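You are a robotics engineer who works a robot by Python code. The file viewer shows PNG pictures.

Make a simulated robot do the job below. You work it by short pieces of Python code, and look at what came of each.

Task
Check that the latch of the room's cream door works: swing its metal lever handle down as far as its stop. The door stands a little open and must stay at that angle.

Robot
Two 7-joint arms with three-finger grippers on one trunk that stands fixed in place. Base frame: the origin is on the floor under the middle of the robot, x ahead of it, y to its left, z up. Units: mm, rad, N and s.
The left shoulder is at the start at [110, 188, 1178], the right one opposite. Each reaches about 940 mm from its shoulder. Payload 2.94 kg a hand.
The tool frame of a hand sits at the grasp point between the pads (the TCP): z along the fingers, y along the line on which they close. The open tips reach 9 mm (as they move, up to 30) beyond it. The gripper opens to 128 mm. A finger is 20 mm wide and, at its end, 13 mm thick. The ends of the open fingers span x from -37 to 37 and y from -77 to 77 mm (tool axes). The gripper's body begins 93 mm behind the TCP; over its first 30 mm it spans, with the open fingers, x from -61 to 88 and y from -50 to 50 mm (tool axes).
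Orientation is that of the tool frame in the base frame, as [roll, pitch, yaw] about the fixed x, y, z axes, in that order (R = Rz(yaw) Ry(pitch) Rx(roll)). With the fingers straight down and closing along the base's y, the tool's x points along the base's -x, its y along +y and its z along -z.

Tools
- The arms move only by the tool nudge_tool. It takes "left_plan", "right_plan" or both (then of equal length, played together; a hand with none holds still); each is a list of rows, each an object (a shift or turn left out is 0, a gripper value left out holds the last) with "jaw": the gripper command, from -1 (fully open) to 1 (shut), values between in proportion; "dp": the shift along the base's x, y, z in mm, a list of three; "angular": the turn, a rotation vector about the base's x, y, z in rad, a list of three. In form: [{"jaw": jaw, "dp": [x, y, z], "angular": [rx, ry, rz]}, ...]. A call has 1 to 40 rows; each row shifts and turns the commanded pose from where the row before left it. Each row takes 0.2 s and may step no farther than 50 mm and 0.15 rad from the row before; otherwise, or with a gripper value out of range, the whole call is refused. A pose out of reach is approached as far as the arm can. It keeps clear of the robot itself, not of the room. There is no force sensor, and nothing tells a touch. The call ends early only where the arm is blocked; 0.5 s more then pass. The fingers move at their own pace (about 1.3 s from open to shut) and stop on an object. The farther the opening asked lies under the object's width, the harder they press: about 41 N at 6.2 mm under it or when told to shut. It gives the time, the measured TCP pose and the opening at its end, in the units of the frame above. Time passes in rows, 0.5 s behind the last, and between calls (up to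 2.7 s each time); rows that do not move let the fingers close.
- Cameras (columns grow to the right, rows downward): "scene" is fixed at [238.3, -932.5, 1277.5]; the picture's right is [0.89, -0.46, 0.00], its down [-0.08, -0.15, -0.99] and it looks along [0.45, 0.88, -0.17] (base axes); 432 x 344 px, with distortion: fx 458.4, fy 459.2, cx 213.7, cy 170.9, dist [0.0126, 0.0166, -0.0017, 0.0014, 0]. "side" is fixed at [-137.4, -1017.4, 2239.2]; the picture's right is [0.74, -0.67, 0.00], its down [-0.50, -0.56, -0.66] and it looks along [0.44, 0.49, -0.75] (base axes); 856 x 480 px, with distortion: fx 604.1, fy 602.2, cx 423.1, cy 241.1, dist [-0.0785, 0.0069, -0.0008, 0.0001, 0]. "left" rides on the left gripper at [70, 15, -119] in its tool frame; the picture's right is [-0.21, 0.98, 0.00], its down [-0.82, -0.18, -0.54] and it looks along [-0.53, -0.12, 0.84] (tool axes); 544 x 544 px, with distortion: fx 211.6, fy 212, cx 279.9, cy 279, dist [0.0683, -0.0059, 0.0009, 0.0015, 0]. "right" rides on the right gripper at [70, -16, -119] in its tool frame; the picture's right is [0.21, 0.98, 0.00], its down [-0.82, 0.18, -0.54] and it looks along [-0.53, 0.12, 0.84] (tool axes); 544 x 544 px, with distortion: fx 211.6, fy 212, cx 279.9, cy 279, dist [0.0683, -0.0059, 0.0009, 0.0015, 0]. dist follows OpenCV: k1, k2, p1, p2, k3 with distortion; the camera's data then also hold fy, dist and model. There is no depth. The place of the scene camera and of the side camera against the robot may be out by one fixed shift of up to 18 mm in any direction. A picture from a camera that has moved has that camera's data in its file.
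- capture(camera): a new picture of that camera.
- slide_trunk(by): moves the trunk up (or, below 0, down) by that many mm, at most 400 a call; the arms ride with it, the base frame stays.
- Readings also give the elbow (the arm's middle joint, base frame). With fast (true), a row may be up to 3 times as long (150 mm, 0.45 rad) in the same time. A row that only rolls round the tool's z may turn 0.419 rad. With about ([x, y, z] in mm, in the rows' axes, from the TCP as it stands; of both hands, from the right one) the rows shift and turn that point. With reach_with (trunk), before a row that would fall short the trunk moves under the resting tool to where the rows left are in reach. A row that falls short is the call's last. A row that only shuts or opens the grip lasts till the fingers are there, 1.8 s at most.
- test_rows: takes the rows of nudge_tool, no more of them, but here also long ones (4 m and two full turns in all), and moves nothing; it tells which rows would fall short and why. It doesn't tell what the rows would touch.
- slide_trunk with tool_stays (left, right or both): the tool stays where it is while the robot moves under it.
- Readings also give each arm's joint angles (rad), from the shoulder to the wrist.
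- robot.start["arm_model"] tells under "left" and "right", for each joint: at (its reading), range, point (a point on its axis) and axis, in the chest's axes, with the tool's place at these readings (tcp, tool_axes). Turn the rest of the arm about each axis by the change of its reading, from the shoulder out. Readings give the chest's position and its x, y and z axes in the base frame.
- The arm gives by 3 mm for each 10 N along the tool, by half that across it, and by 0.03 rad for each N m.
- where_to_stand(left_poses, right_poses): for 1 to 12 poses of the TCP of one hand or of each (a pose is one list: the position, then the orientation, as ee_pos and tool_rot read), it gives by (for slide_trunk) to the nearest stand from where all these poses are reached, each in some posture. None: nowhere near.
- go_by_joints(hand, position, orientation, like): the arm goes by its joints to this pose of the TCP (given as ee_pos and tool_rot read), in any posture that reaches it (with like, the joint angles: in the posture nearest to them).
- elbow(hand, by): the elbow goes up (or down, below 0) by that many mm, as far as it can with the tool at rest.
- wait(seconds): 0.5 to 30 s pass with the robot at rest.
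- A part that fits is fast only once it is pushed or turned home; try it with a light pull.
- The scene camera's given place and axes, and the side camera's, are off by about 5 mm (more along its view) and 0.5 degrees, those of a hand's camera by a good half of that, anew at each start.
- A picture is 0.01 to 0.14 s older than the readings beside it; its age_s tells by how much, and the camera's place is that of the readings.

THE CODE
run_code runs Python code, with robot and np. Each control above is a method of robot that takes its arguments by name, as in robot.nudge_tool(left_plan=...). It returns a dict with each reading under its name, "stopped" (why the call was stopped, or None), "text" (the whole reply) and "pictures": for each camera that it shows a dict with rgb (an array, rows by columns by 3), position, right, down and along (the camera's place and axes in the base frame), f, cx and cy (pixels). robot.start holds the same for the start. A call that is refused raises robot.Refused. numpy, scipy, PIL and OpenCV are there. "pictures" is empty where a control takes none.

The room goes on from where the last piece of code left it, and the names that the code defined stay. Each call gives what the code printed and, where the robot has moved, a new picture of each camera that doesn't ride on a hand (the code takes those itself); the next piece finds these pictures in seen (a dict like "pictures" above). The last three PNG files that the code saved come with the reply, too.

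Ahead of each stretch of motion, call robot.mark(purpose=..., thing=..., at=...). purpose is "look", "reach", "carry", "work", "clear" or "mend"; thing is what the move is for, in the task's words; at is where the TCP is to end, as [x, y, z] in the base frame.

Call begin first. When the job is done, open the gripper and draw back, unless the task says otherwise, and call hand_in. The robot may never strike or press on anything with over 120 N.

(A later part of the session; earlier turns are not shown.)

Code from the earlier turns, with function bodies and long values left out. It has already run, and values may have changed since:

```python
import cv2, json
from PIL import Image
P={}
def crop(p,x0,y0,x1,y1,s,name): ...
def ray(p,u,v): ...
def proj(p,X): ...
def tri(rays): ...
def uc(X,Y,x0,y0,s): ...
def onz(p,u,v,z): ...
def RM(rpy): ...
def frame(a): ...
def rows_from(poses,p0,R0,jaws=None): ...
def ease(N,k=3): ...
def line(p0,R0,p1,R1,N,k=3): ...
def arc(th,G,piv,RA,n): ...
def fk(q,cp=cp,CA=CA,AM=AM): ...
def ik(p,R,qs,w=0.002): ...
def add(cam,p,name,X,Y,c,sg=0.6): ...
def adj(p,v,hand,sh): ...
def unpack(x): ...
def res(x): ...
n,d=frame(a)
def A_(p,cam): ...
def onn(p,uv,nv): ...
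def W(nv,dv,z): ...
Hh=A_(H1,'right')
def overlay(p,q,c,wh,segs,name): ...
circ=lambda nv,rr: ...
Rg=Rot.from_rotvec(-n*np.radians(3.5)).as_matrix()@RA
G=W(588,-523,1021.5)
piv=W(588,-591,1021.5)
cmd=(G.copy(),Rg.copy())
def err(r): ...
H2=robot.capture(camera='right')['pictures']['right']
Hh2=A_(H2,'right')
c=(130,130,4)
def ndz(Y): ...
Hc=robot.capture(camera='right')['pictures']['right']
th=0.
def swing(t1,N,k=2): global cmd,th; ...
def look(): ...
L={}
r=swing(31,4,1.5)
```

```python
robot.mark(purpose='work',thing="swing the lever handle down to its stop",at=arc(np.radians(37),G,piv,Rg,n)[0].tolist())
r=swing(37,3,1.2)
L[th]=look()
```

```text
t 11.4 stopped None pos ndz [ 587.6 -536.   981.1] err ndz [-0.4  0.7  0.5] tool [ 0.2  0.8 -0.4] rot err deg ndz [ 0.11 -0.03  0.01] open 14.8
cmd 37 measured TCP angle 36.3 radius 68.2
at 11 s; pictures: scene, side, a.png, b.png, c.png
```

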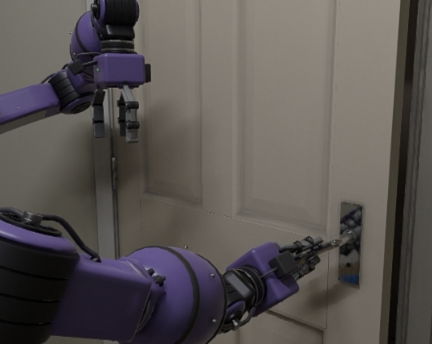

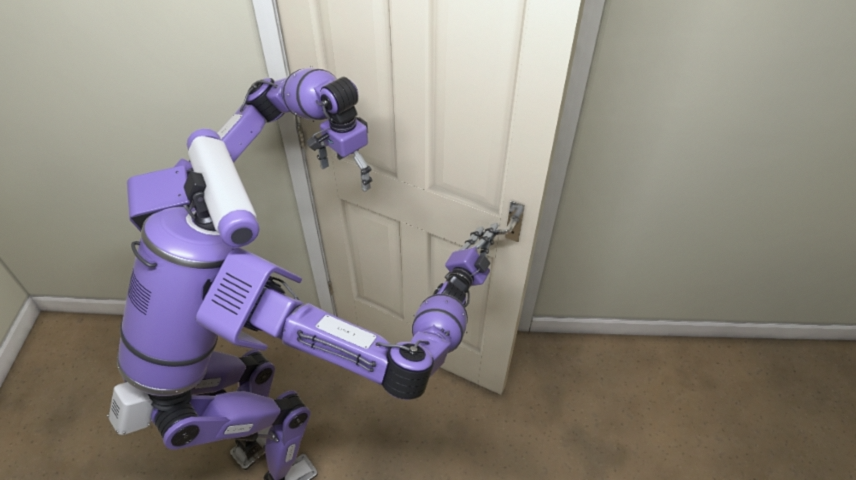

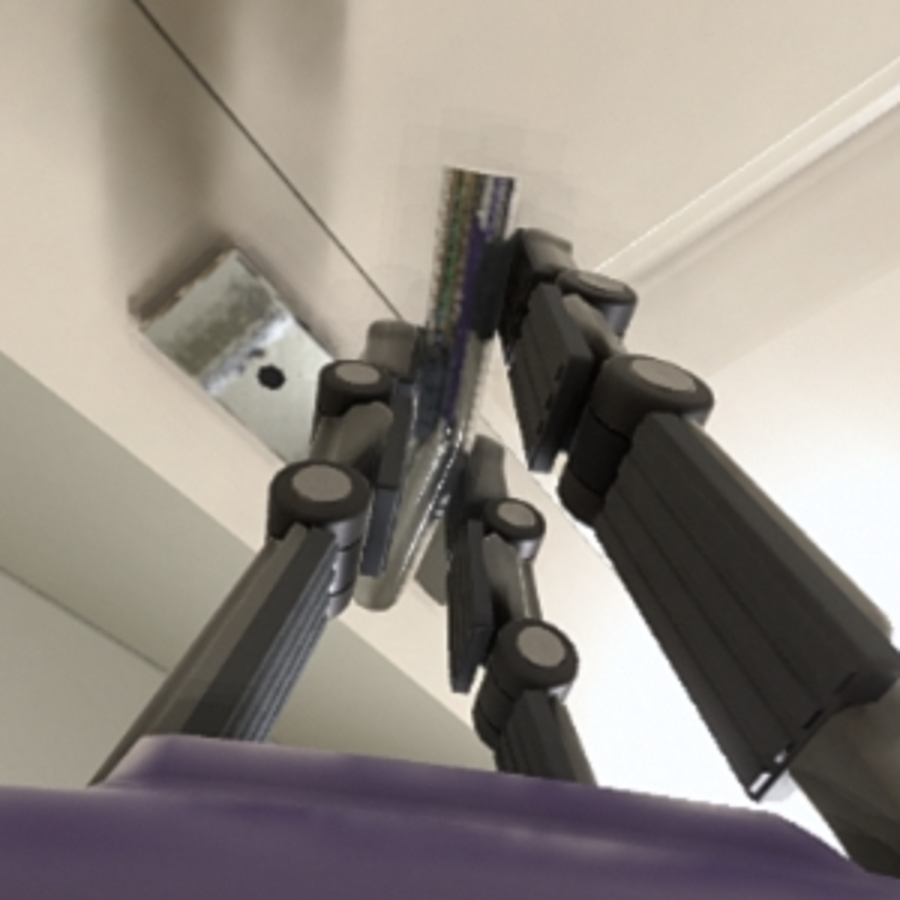

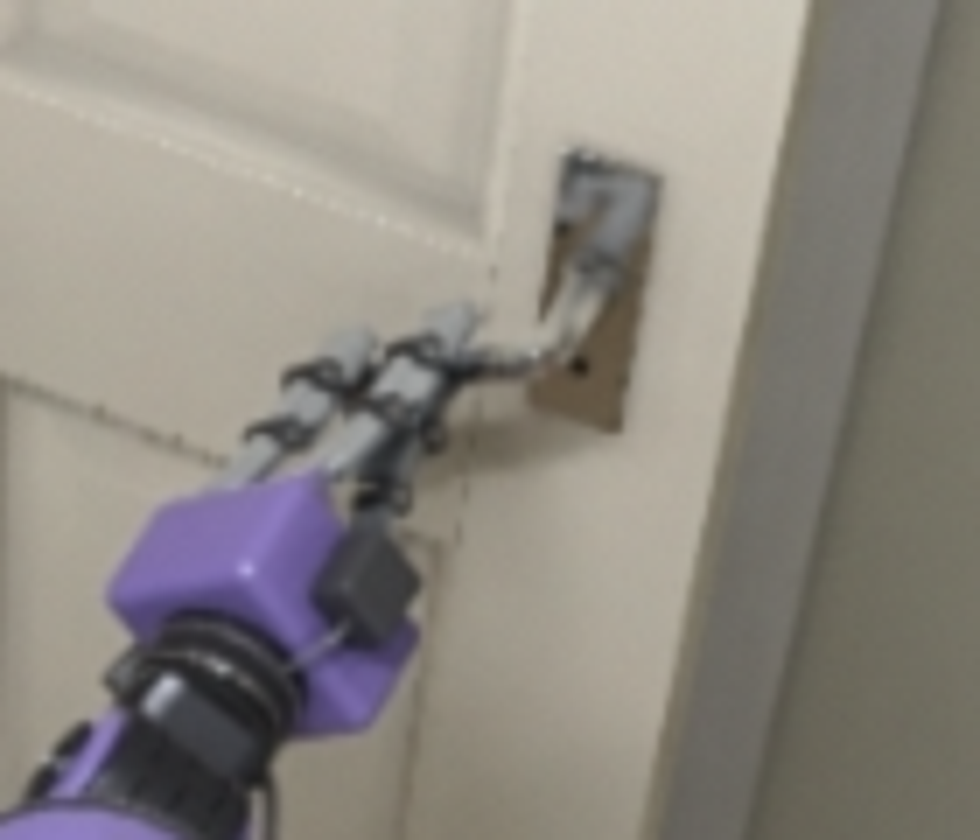

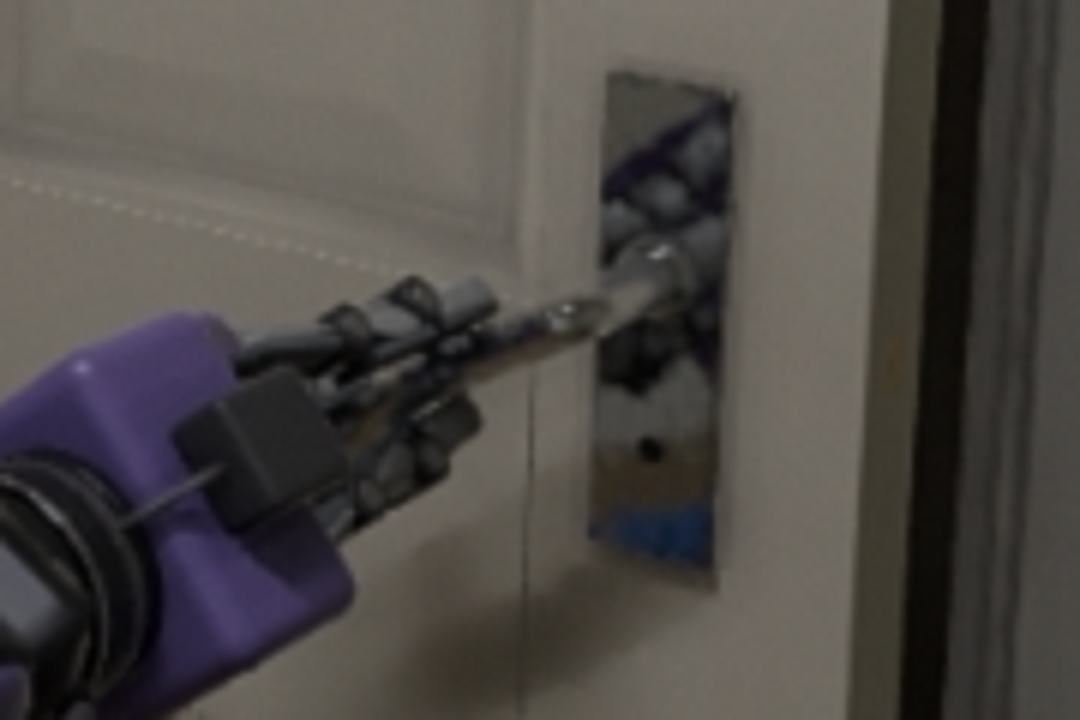

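```python
robot.mark(purpose='work',thing="swing the lever handle down to its stop",at=arc(np.radians(42),G,piv,Rg,n)[0].tolist())
r=swing(42,3,1.2)
L[th]=look()
```

```text
t 12.3 stopped None pos ndz [ 586.1 -537.6  978.5] err ndz [-1.9  2.8  2.5] tool [ 0.2  3.8 -1.9] rot err deg ndz [ 0.75 -0.23  0.27] open 15.1
cmd 42 measured TCP angle 38.9 radius 68.5
at 12 s; pictures: scene, side, a.png, b.png, c.png
```

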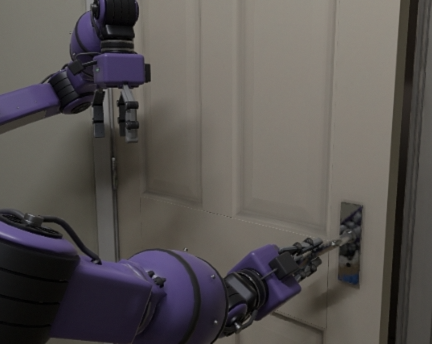

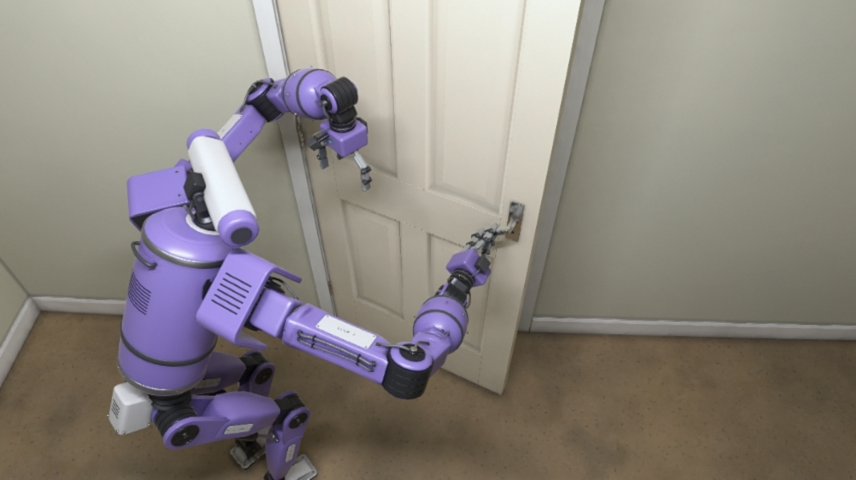

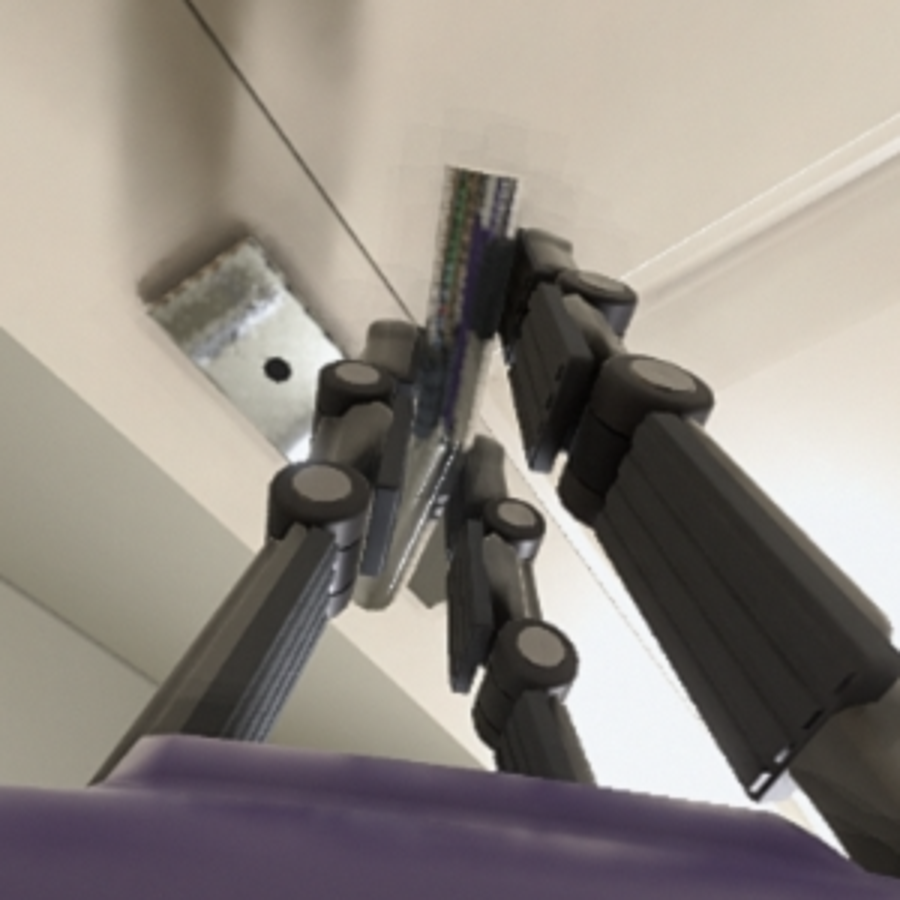

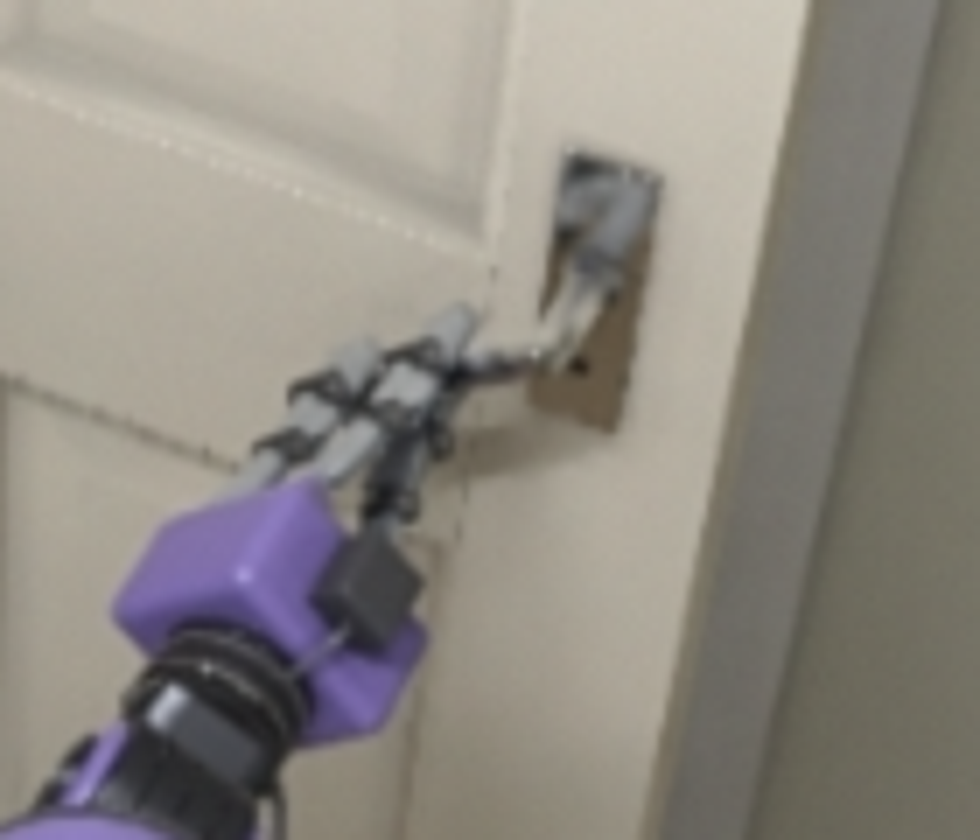

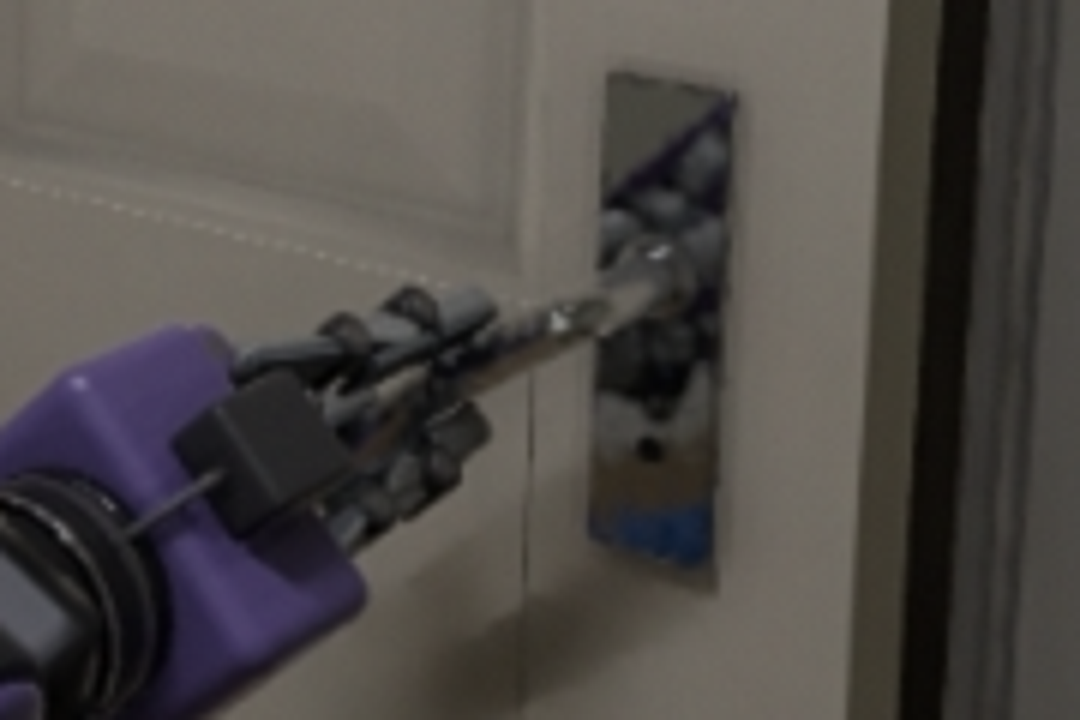

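```python
from scipy.ndimage import map_coordinates, gaussian_filter
def lever_angle(H):
    # rectify onto planes normal to the tool's z; angle of the door's vertical seam and of the lever in the tool frame
    q=A_(H,'right');g=H['rgb'].astype(float).mean(2)
    B=np.stack([H['right'],H['down'],H['along']],1)
    B0=np.stack([H2['right'],H2['down'],H2['along']],1)
    Rt=B@B0.T@Rg
    a=np.arange(-1.2,.6,.002);b=np.arange(-1,.8,.002);AA,BB=np.meshgrid(a,b)
    uv=proj(q,q['position']+(np.stack([AA.ravel(),BB.ravel(),np.ones(AA.size)],1)@Rt.T)*100)
    im=map_coordinates(g,[uv[:,1],uv[:,0]],order=1).reshape(AA.shape)
    return a,b,im,Rt
def seam(H):
    q=A_(H,'right');g=H['rgb'].astype(float).mean(2);out=[]
    for z in np.arange(880,955,3.):
        ds=np.arange(-556,-538,.1);uv=proj(q,[W(656.5,x,z) for x in ds]);v=map_coordinates(g,[uv[:,1],uv[:,0]],order=3)
        v=gaussian_filter(v,4)-gaussian_filter(v,25);out.append((z,ds[v.argmin()]))
    o=np.array(out);k=np.polyfit(o[:,0],o[:,1],1);return np.degrees(np.arctan(k[0])),np.std(o[:,1]-np.polyval(k,o[:,0]))
def report(t,H):
    q=A_(H,'right');a,b,im,Rt=lever_angle(H)
    roll=np.degrees(np.arctan2(-Rt[2,0],Rt[:,0]@d))-3.5
    g=H['rgb'].astype(float)
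    print(t,'hand roll',round(roll,2),'seam tilt',np.round(seam(H),2))
robot.mark(purpose='work',thing="swing the lever handle down to its stop",at=arc(np.radians(45),G,piv,Rg,n)[0].tolist())
r=swing(45,2,1)
L[th]=look()
report(0,Hc)
for t in L: report(t,L[t]['right'])
Image.fromarray(np.hstack([cv2.resize(L[t]['right']['rgb'][170:350,230:320],None,fx=5,fy=5,interpolation=cv2.INTER_CUBIC) for t in(37,42,45)])).save('b.png')
```

```text
t 13.1 stopped None pos ndz [ 587.1 -539.4  978.1] err ndz [-0.9  3.5  4.7] tool [-1.2  5.8 -0.9] rot err deg ndz [ 1.86 -0.54  0.39] open 15.1
cmd 45 measured TCP angle 40.1 radius 67.4
0 hand roll 0.46 seam tilt [0.1  0.06]
22 hand roll 22.27 seam tilt [0.   0.04]
31 hand roll 31.51 seam tilt [0.07 0.04]
37 hand roll 37.31 seam tilt [0.12 0.05]
42 hand roll 41.56 seam tilt [-0.05  0.05]
45 hand roll 43.29 seam tilt [-0.09  0.06]
at 13 s; pictures: scene, side, a.png, c.png, b.png
```

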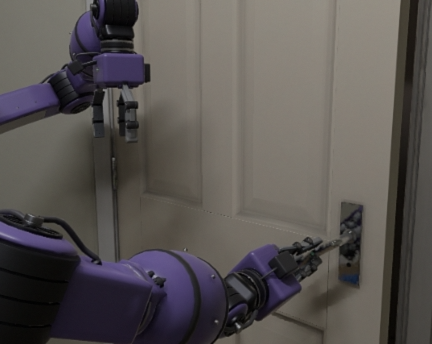

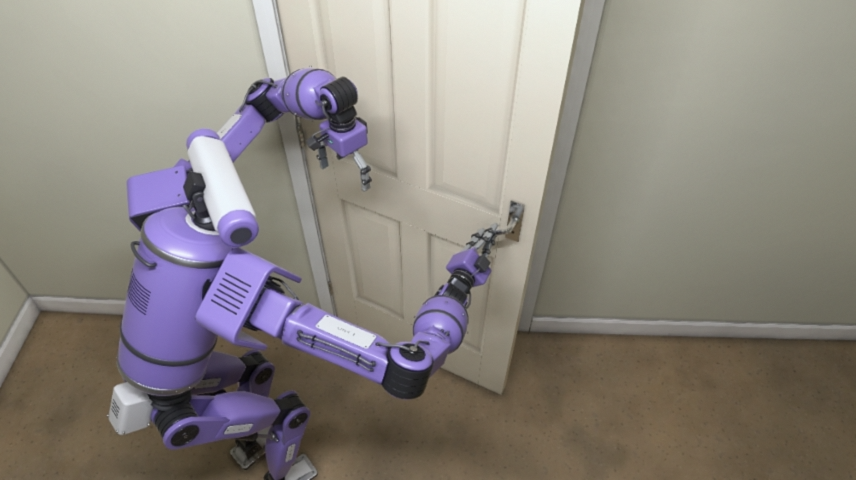

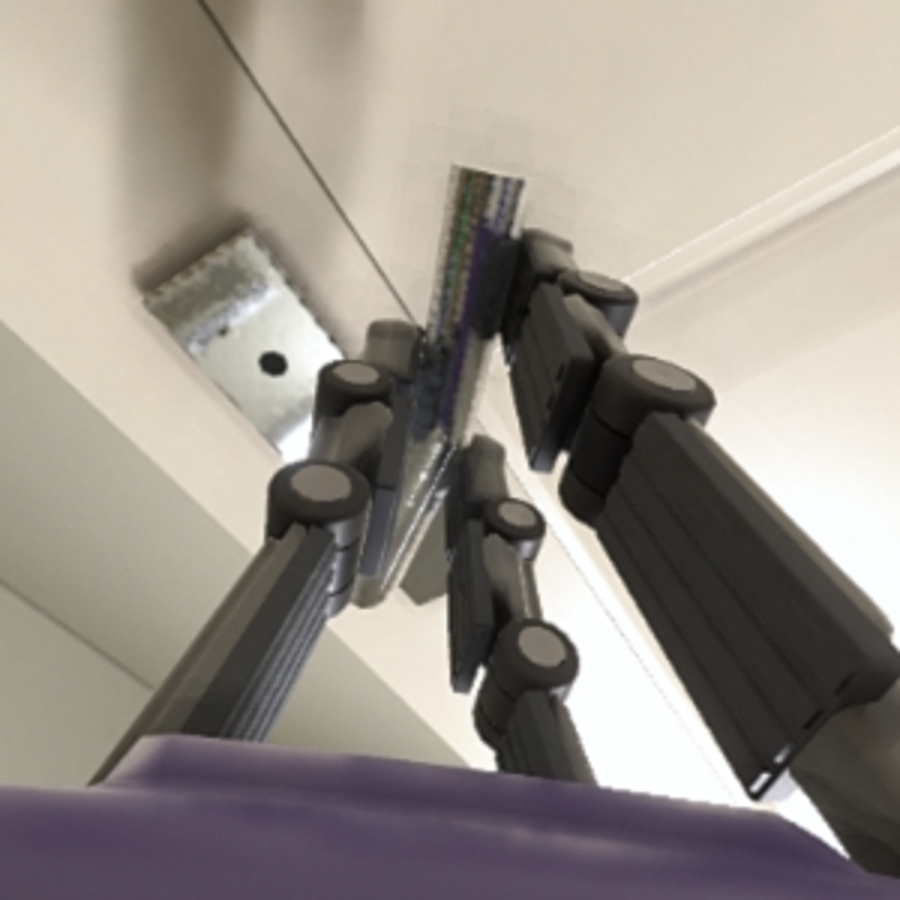

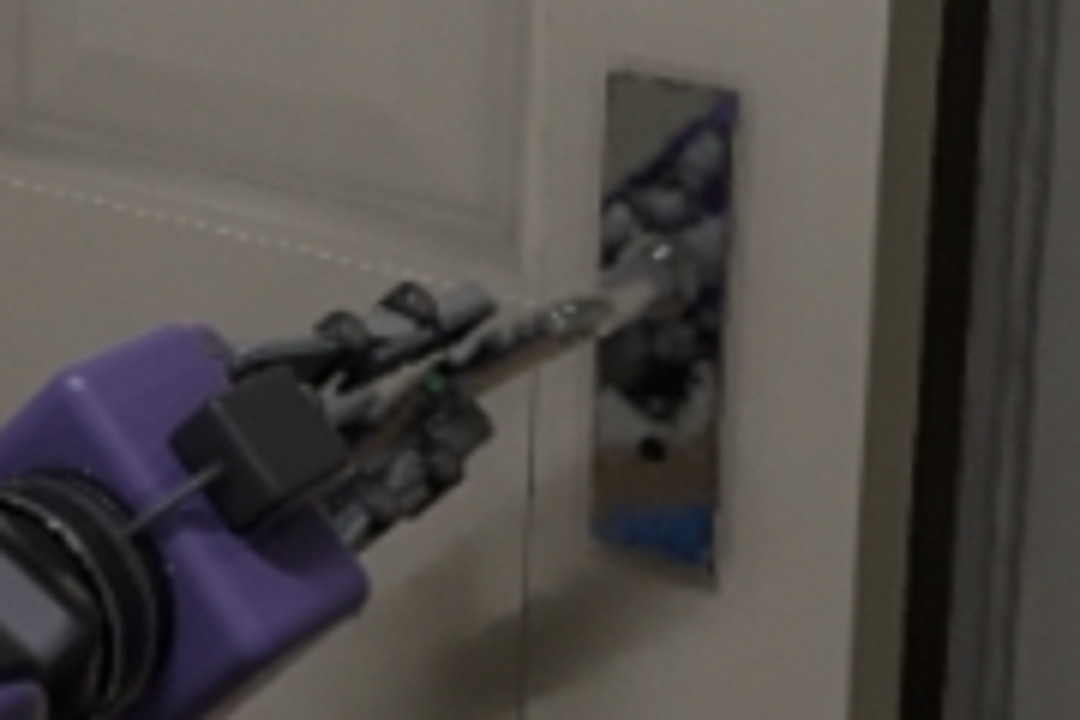

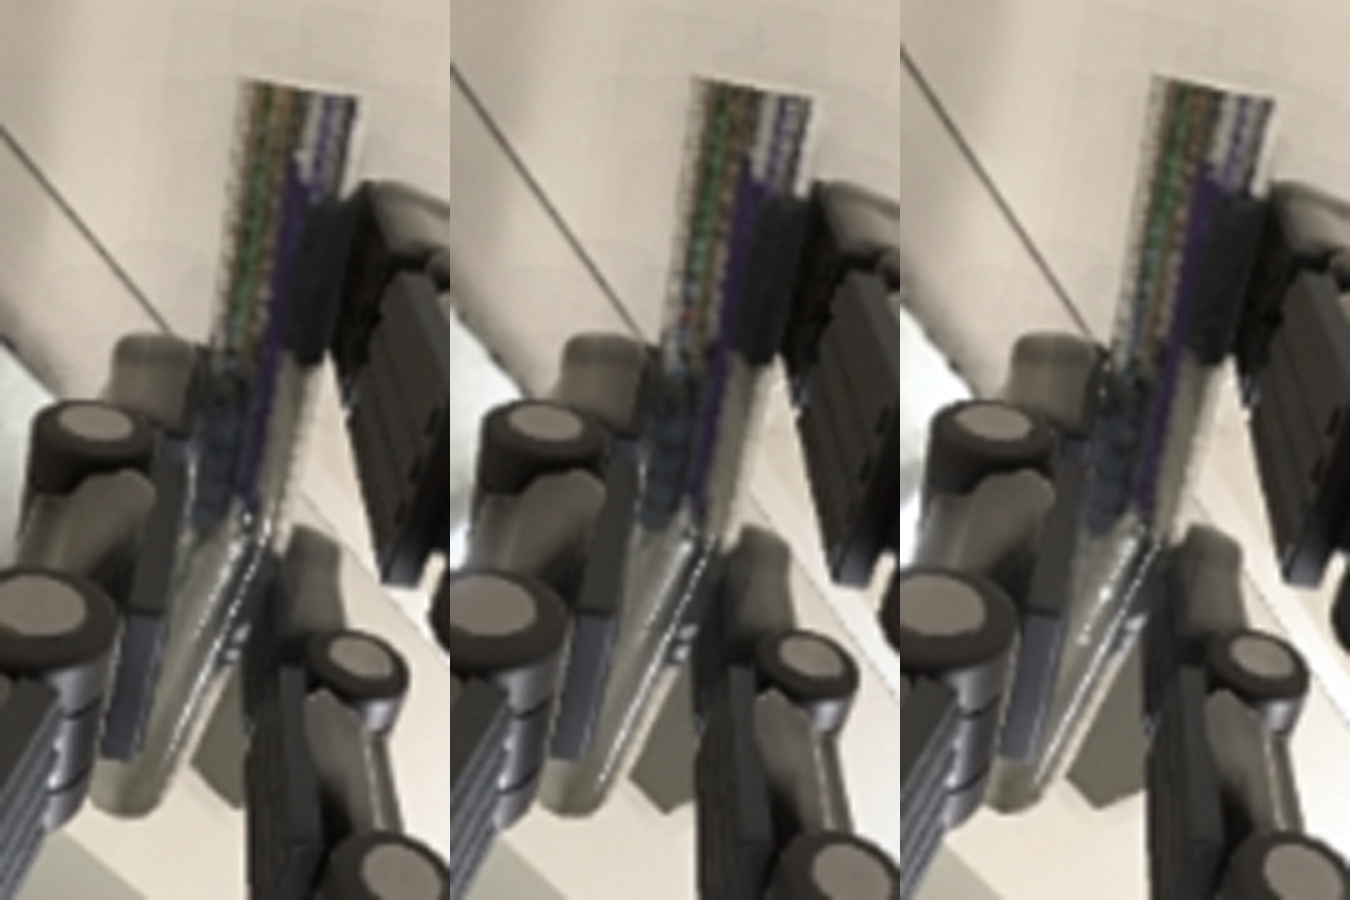

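```python
robot.mark(purpose='clear',thing="ease off the lever handle",at=arc(np.radians(37),G,piv,Rg,n)[0].tolist())
po=[arc(np.radians(t),G,piv,Rg,n) for t in(42.5,40,38,37)]
r=robot.nudge_tool(right_plan=rows_from(po,*cmd,[1,0.53,0.53,0.53]));cmd=po[-1];th=37;err(r)
Lr=look()
```

```text
t 14.2 stopped None pos ndz [ 587.1 -537.3  980.9] err ndz [-0.9 -0.7  0.3] tool [-0.7 -0.2 -0.9] rot err deg ndz [-0.01 -0.12  0.09] open 30.7
at 14 s; pictures: scene, side, a.png, b.png, c.png
```

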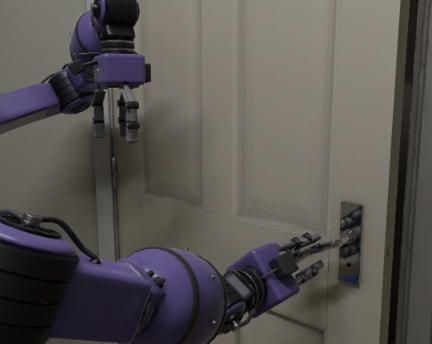

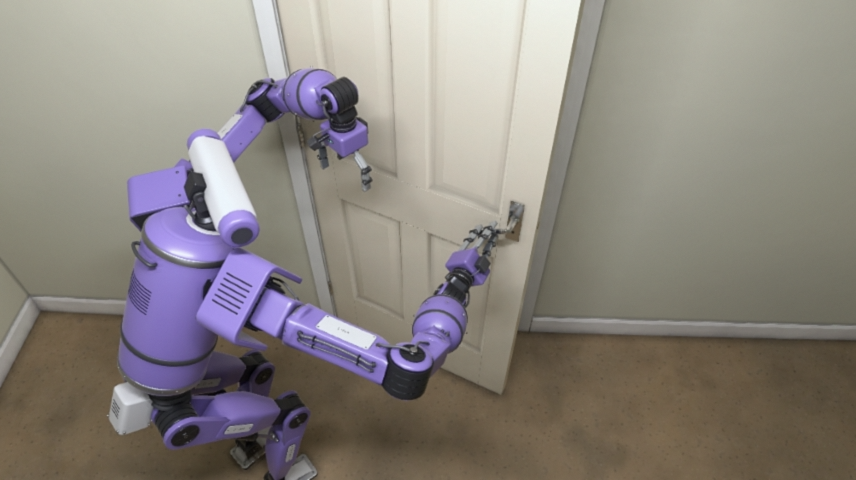

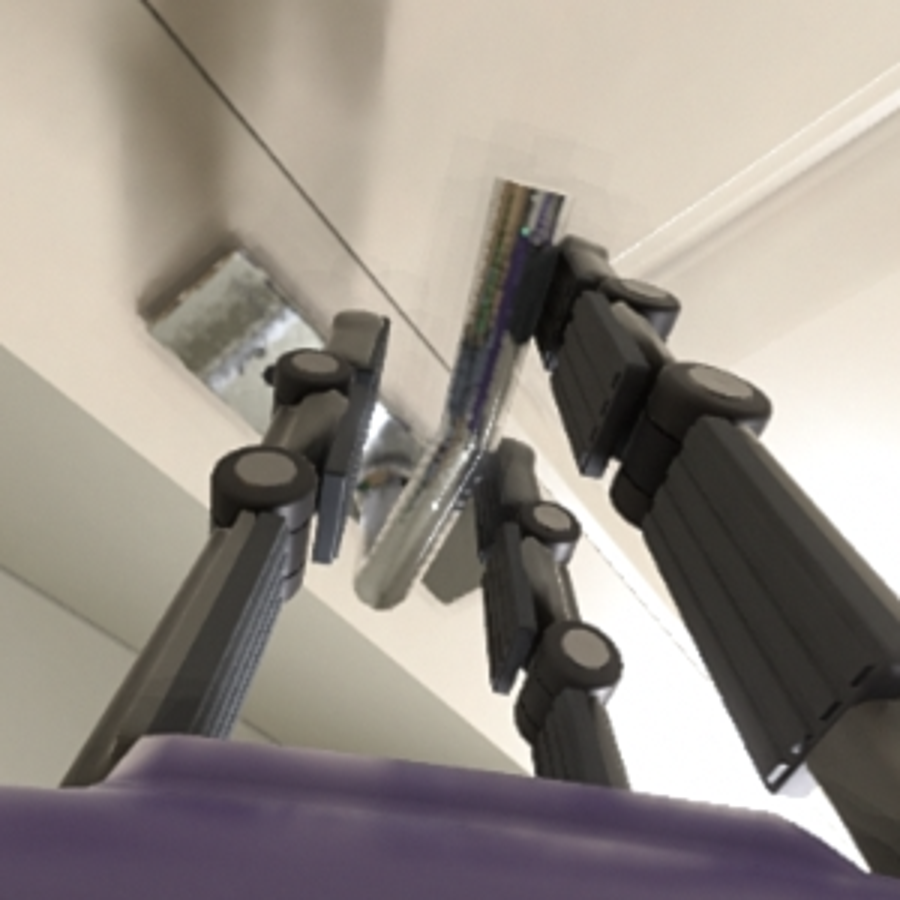

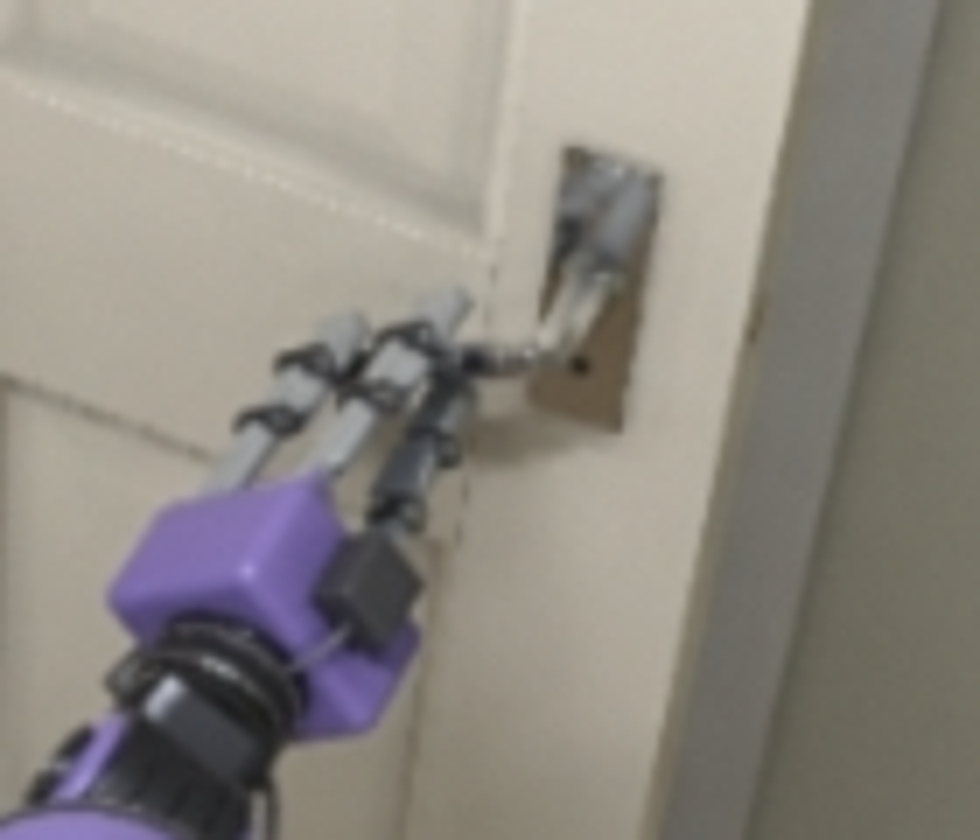

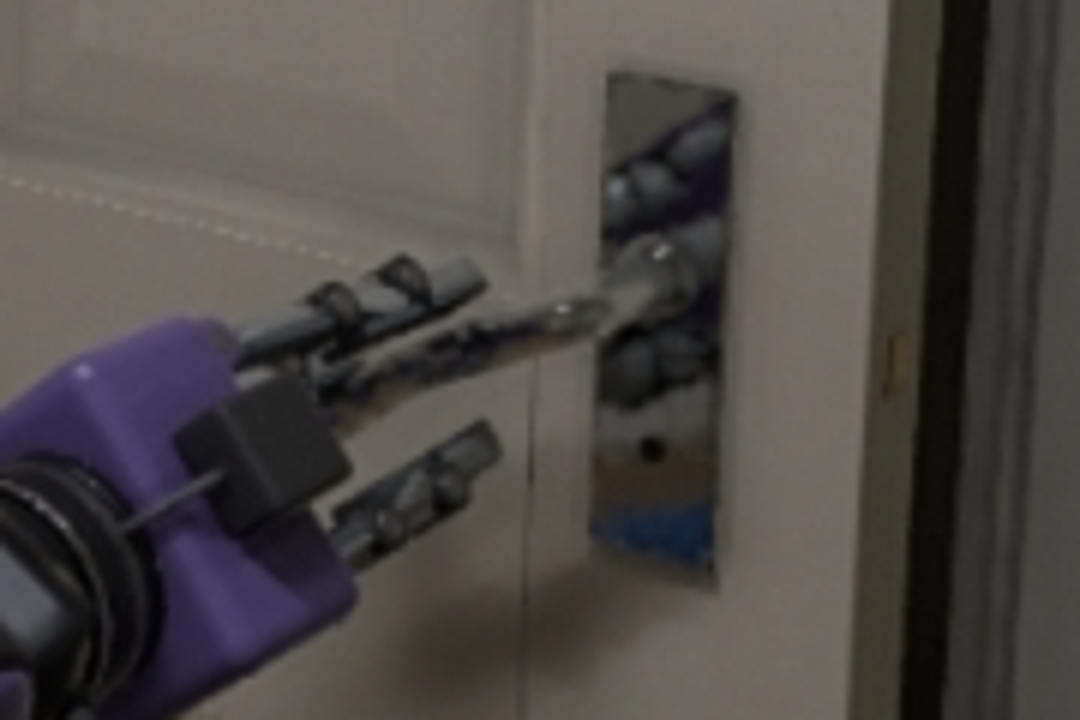

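```python
out=G-150*n
robot.mark(purpose='clear',thing="let the lever handle back up and draw back",at=out.tolist())
po=[arc(np.radians(37*(1-s)),G,piv,Rg,n) for s in ease(11,2.5)]
jw=[0.53]*9+[0.45,0.3]
po+=line(G,Rg,out,Rg,9,3);jw+=list(np.linspace(0.1,-1,7))+[-1,-1]
r=robot.nudge_tool(right_plan=rows_from(po,*cmd,jw));cmd=po[-1];th=0;err(r)
Le=look()
def shift(a,b,box):
    x0,y0,x1,y1=box
    f=lambda p:cv2.GaussianBlur(cv2.cvtColor(p['rgb'][y0:y1,x0:x1],cv2.COLOR_RGB2GRAY).astype(np.float32),(0,0),.8)
    M=np.eye(2,3,dtype=np.float32);cc,M=cv2.findTransformECC(f(a),f(b),M,cv2.MOTION_TRANSLATION);return round(cc,3),M[:,2].round(2)
print('door corner, side',shift(P['side'],Le['side'],(485,370,515,402)))
print('plate, side',shift(P['side'],Le['side'],(500,195,530,246)))
def edge(p):
    g=p['rgb'][100:180,378:402].astype(float).mean(2);dg=-np.diff(gaussian_filter(g,1),axis=1);dg=np.clip(dg-2,0,None)
    return (dg*np.arange(dg.shape[1])).sum()/dg.sum()
print('door edge px, scene',edge(P['scene']),edge(Le['scene']))
Image.fromarray(np.vstack([cv2.resize(p['rgb'][190:300,260:420],None,fx=5,fy=5,interpolation=cv2.INTER_CUBIC) for p in(P['scene'],Le['scene'])])).save('c.png')
```

```text
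t 18.6 stopped None pos ndz [ 435.6 -523.3 1021.6] err ndz [-2.4 -0.3  0.1] tool [-0.3  0.1 -2.4] rot err deg ndz [-0.17 -0.16  0.05] open 127.9
door corner, side (0.985, array([-0.09, -0.01], dtype=float32))
plate, side (0.998, array([-0.03,  0.06], dtype=float32))
door edge px, scene 14.2274948604813 14.230547975754542
at 19 s; pictures: scene, side, a.png, b.png, c.png
```

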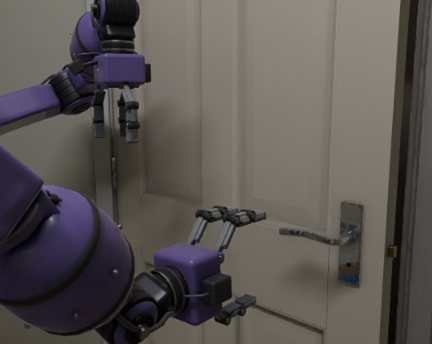

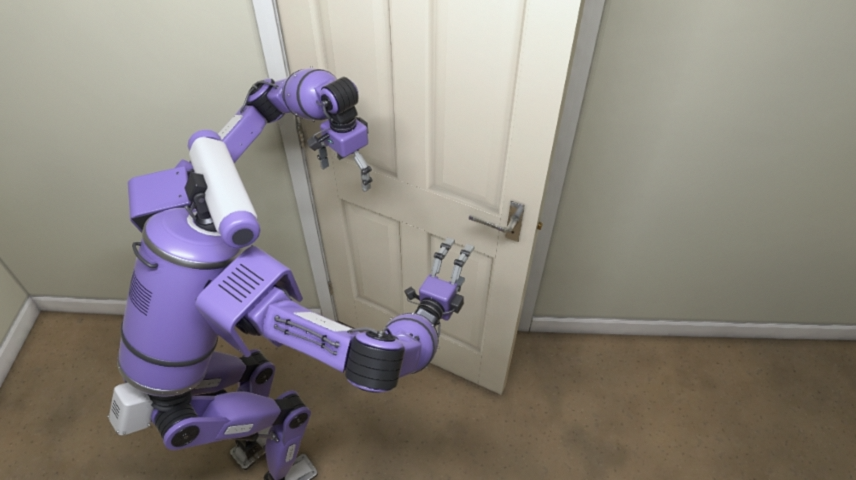

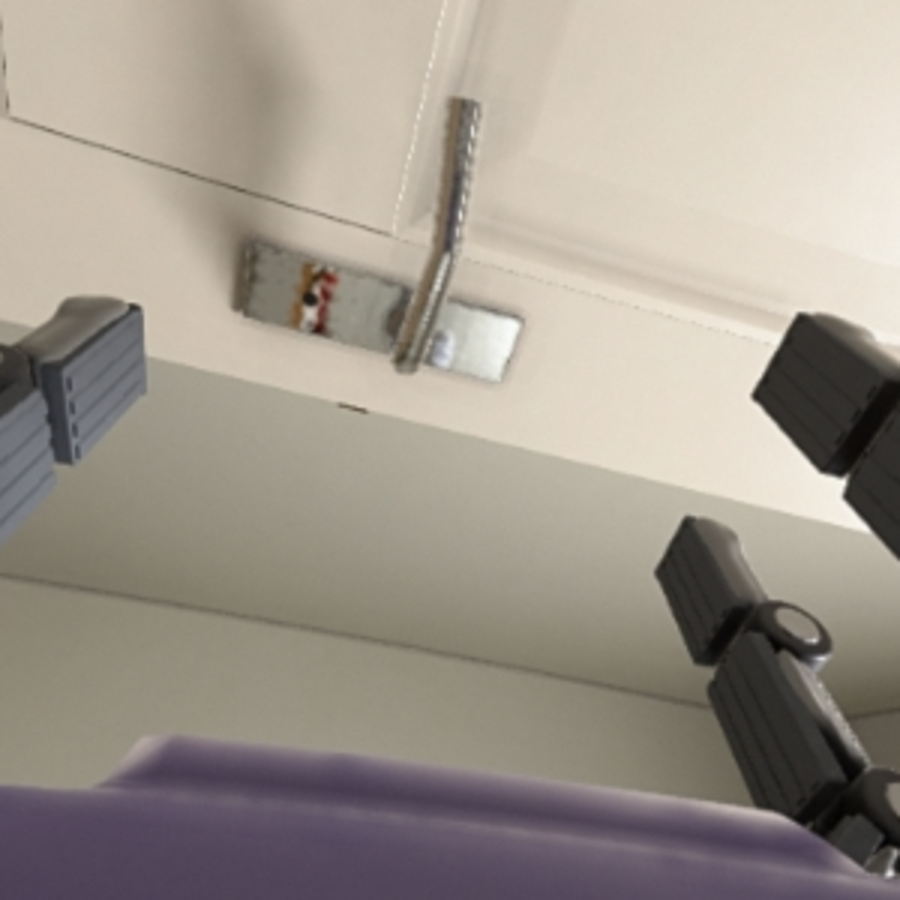

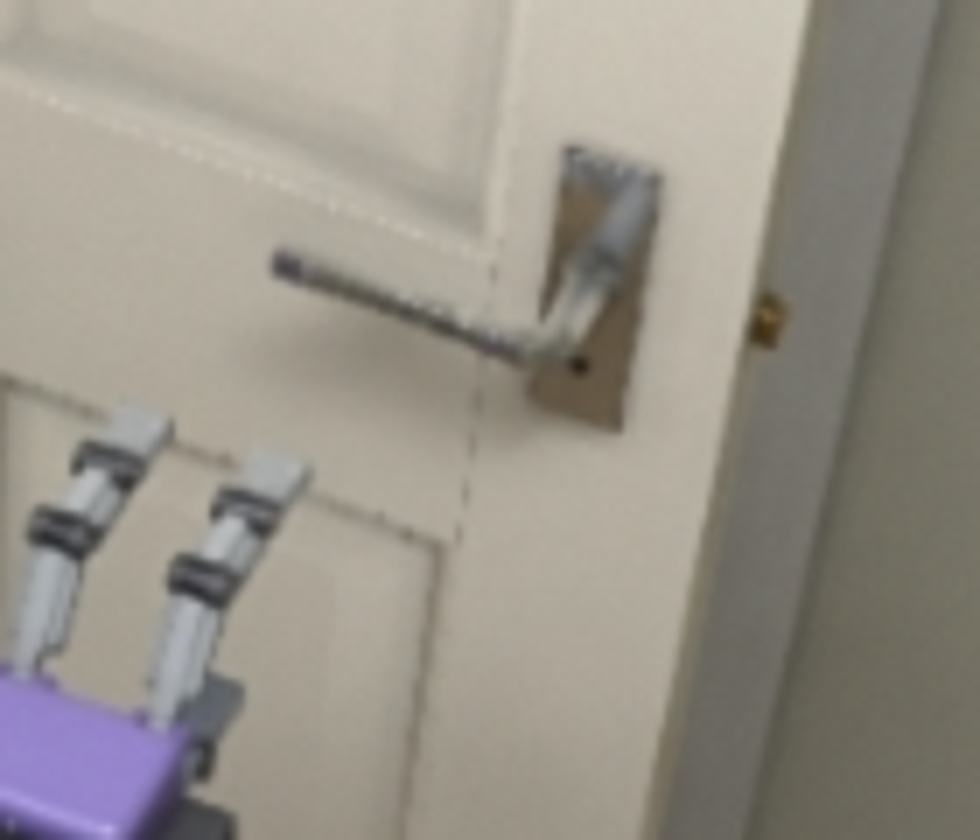

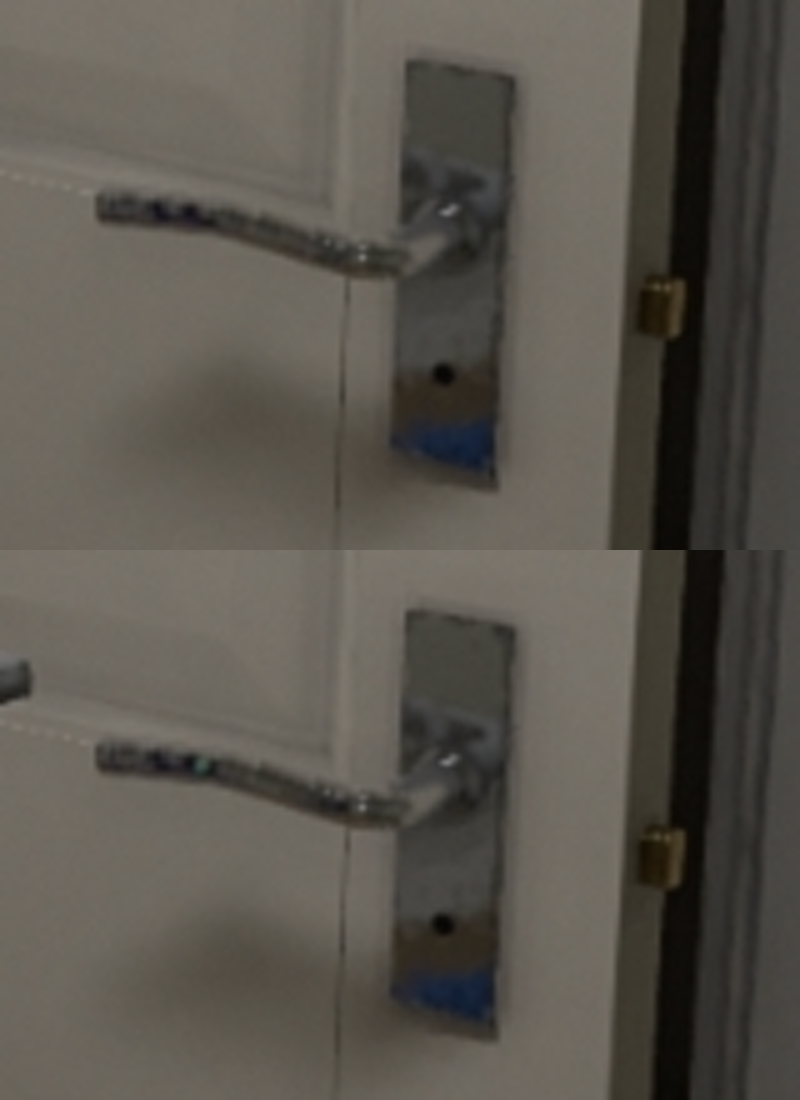

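Request:
hand_in()

```text
Handed in.
```

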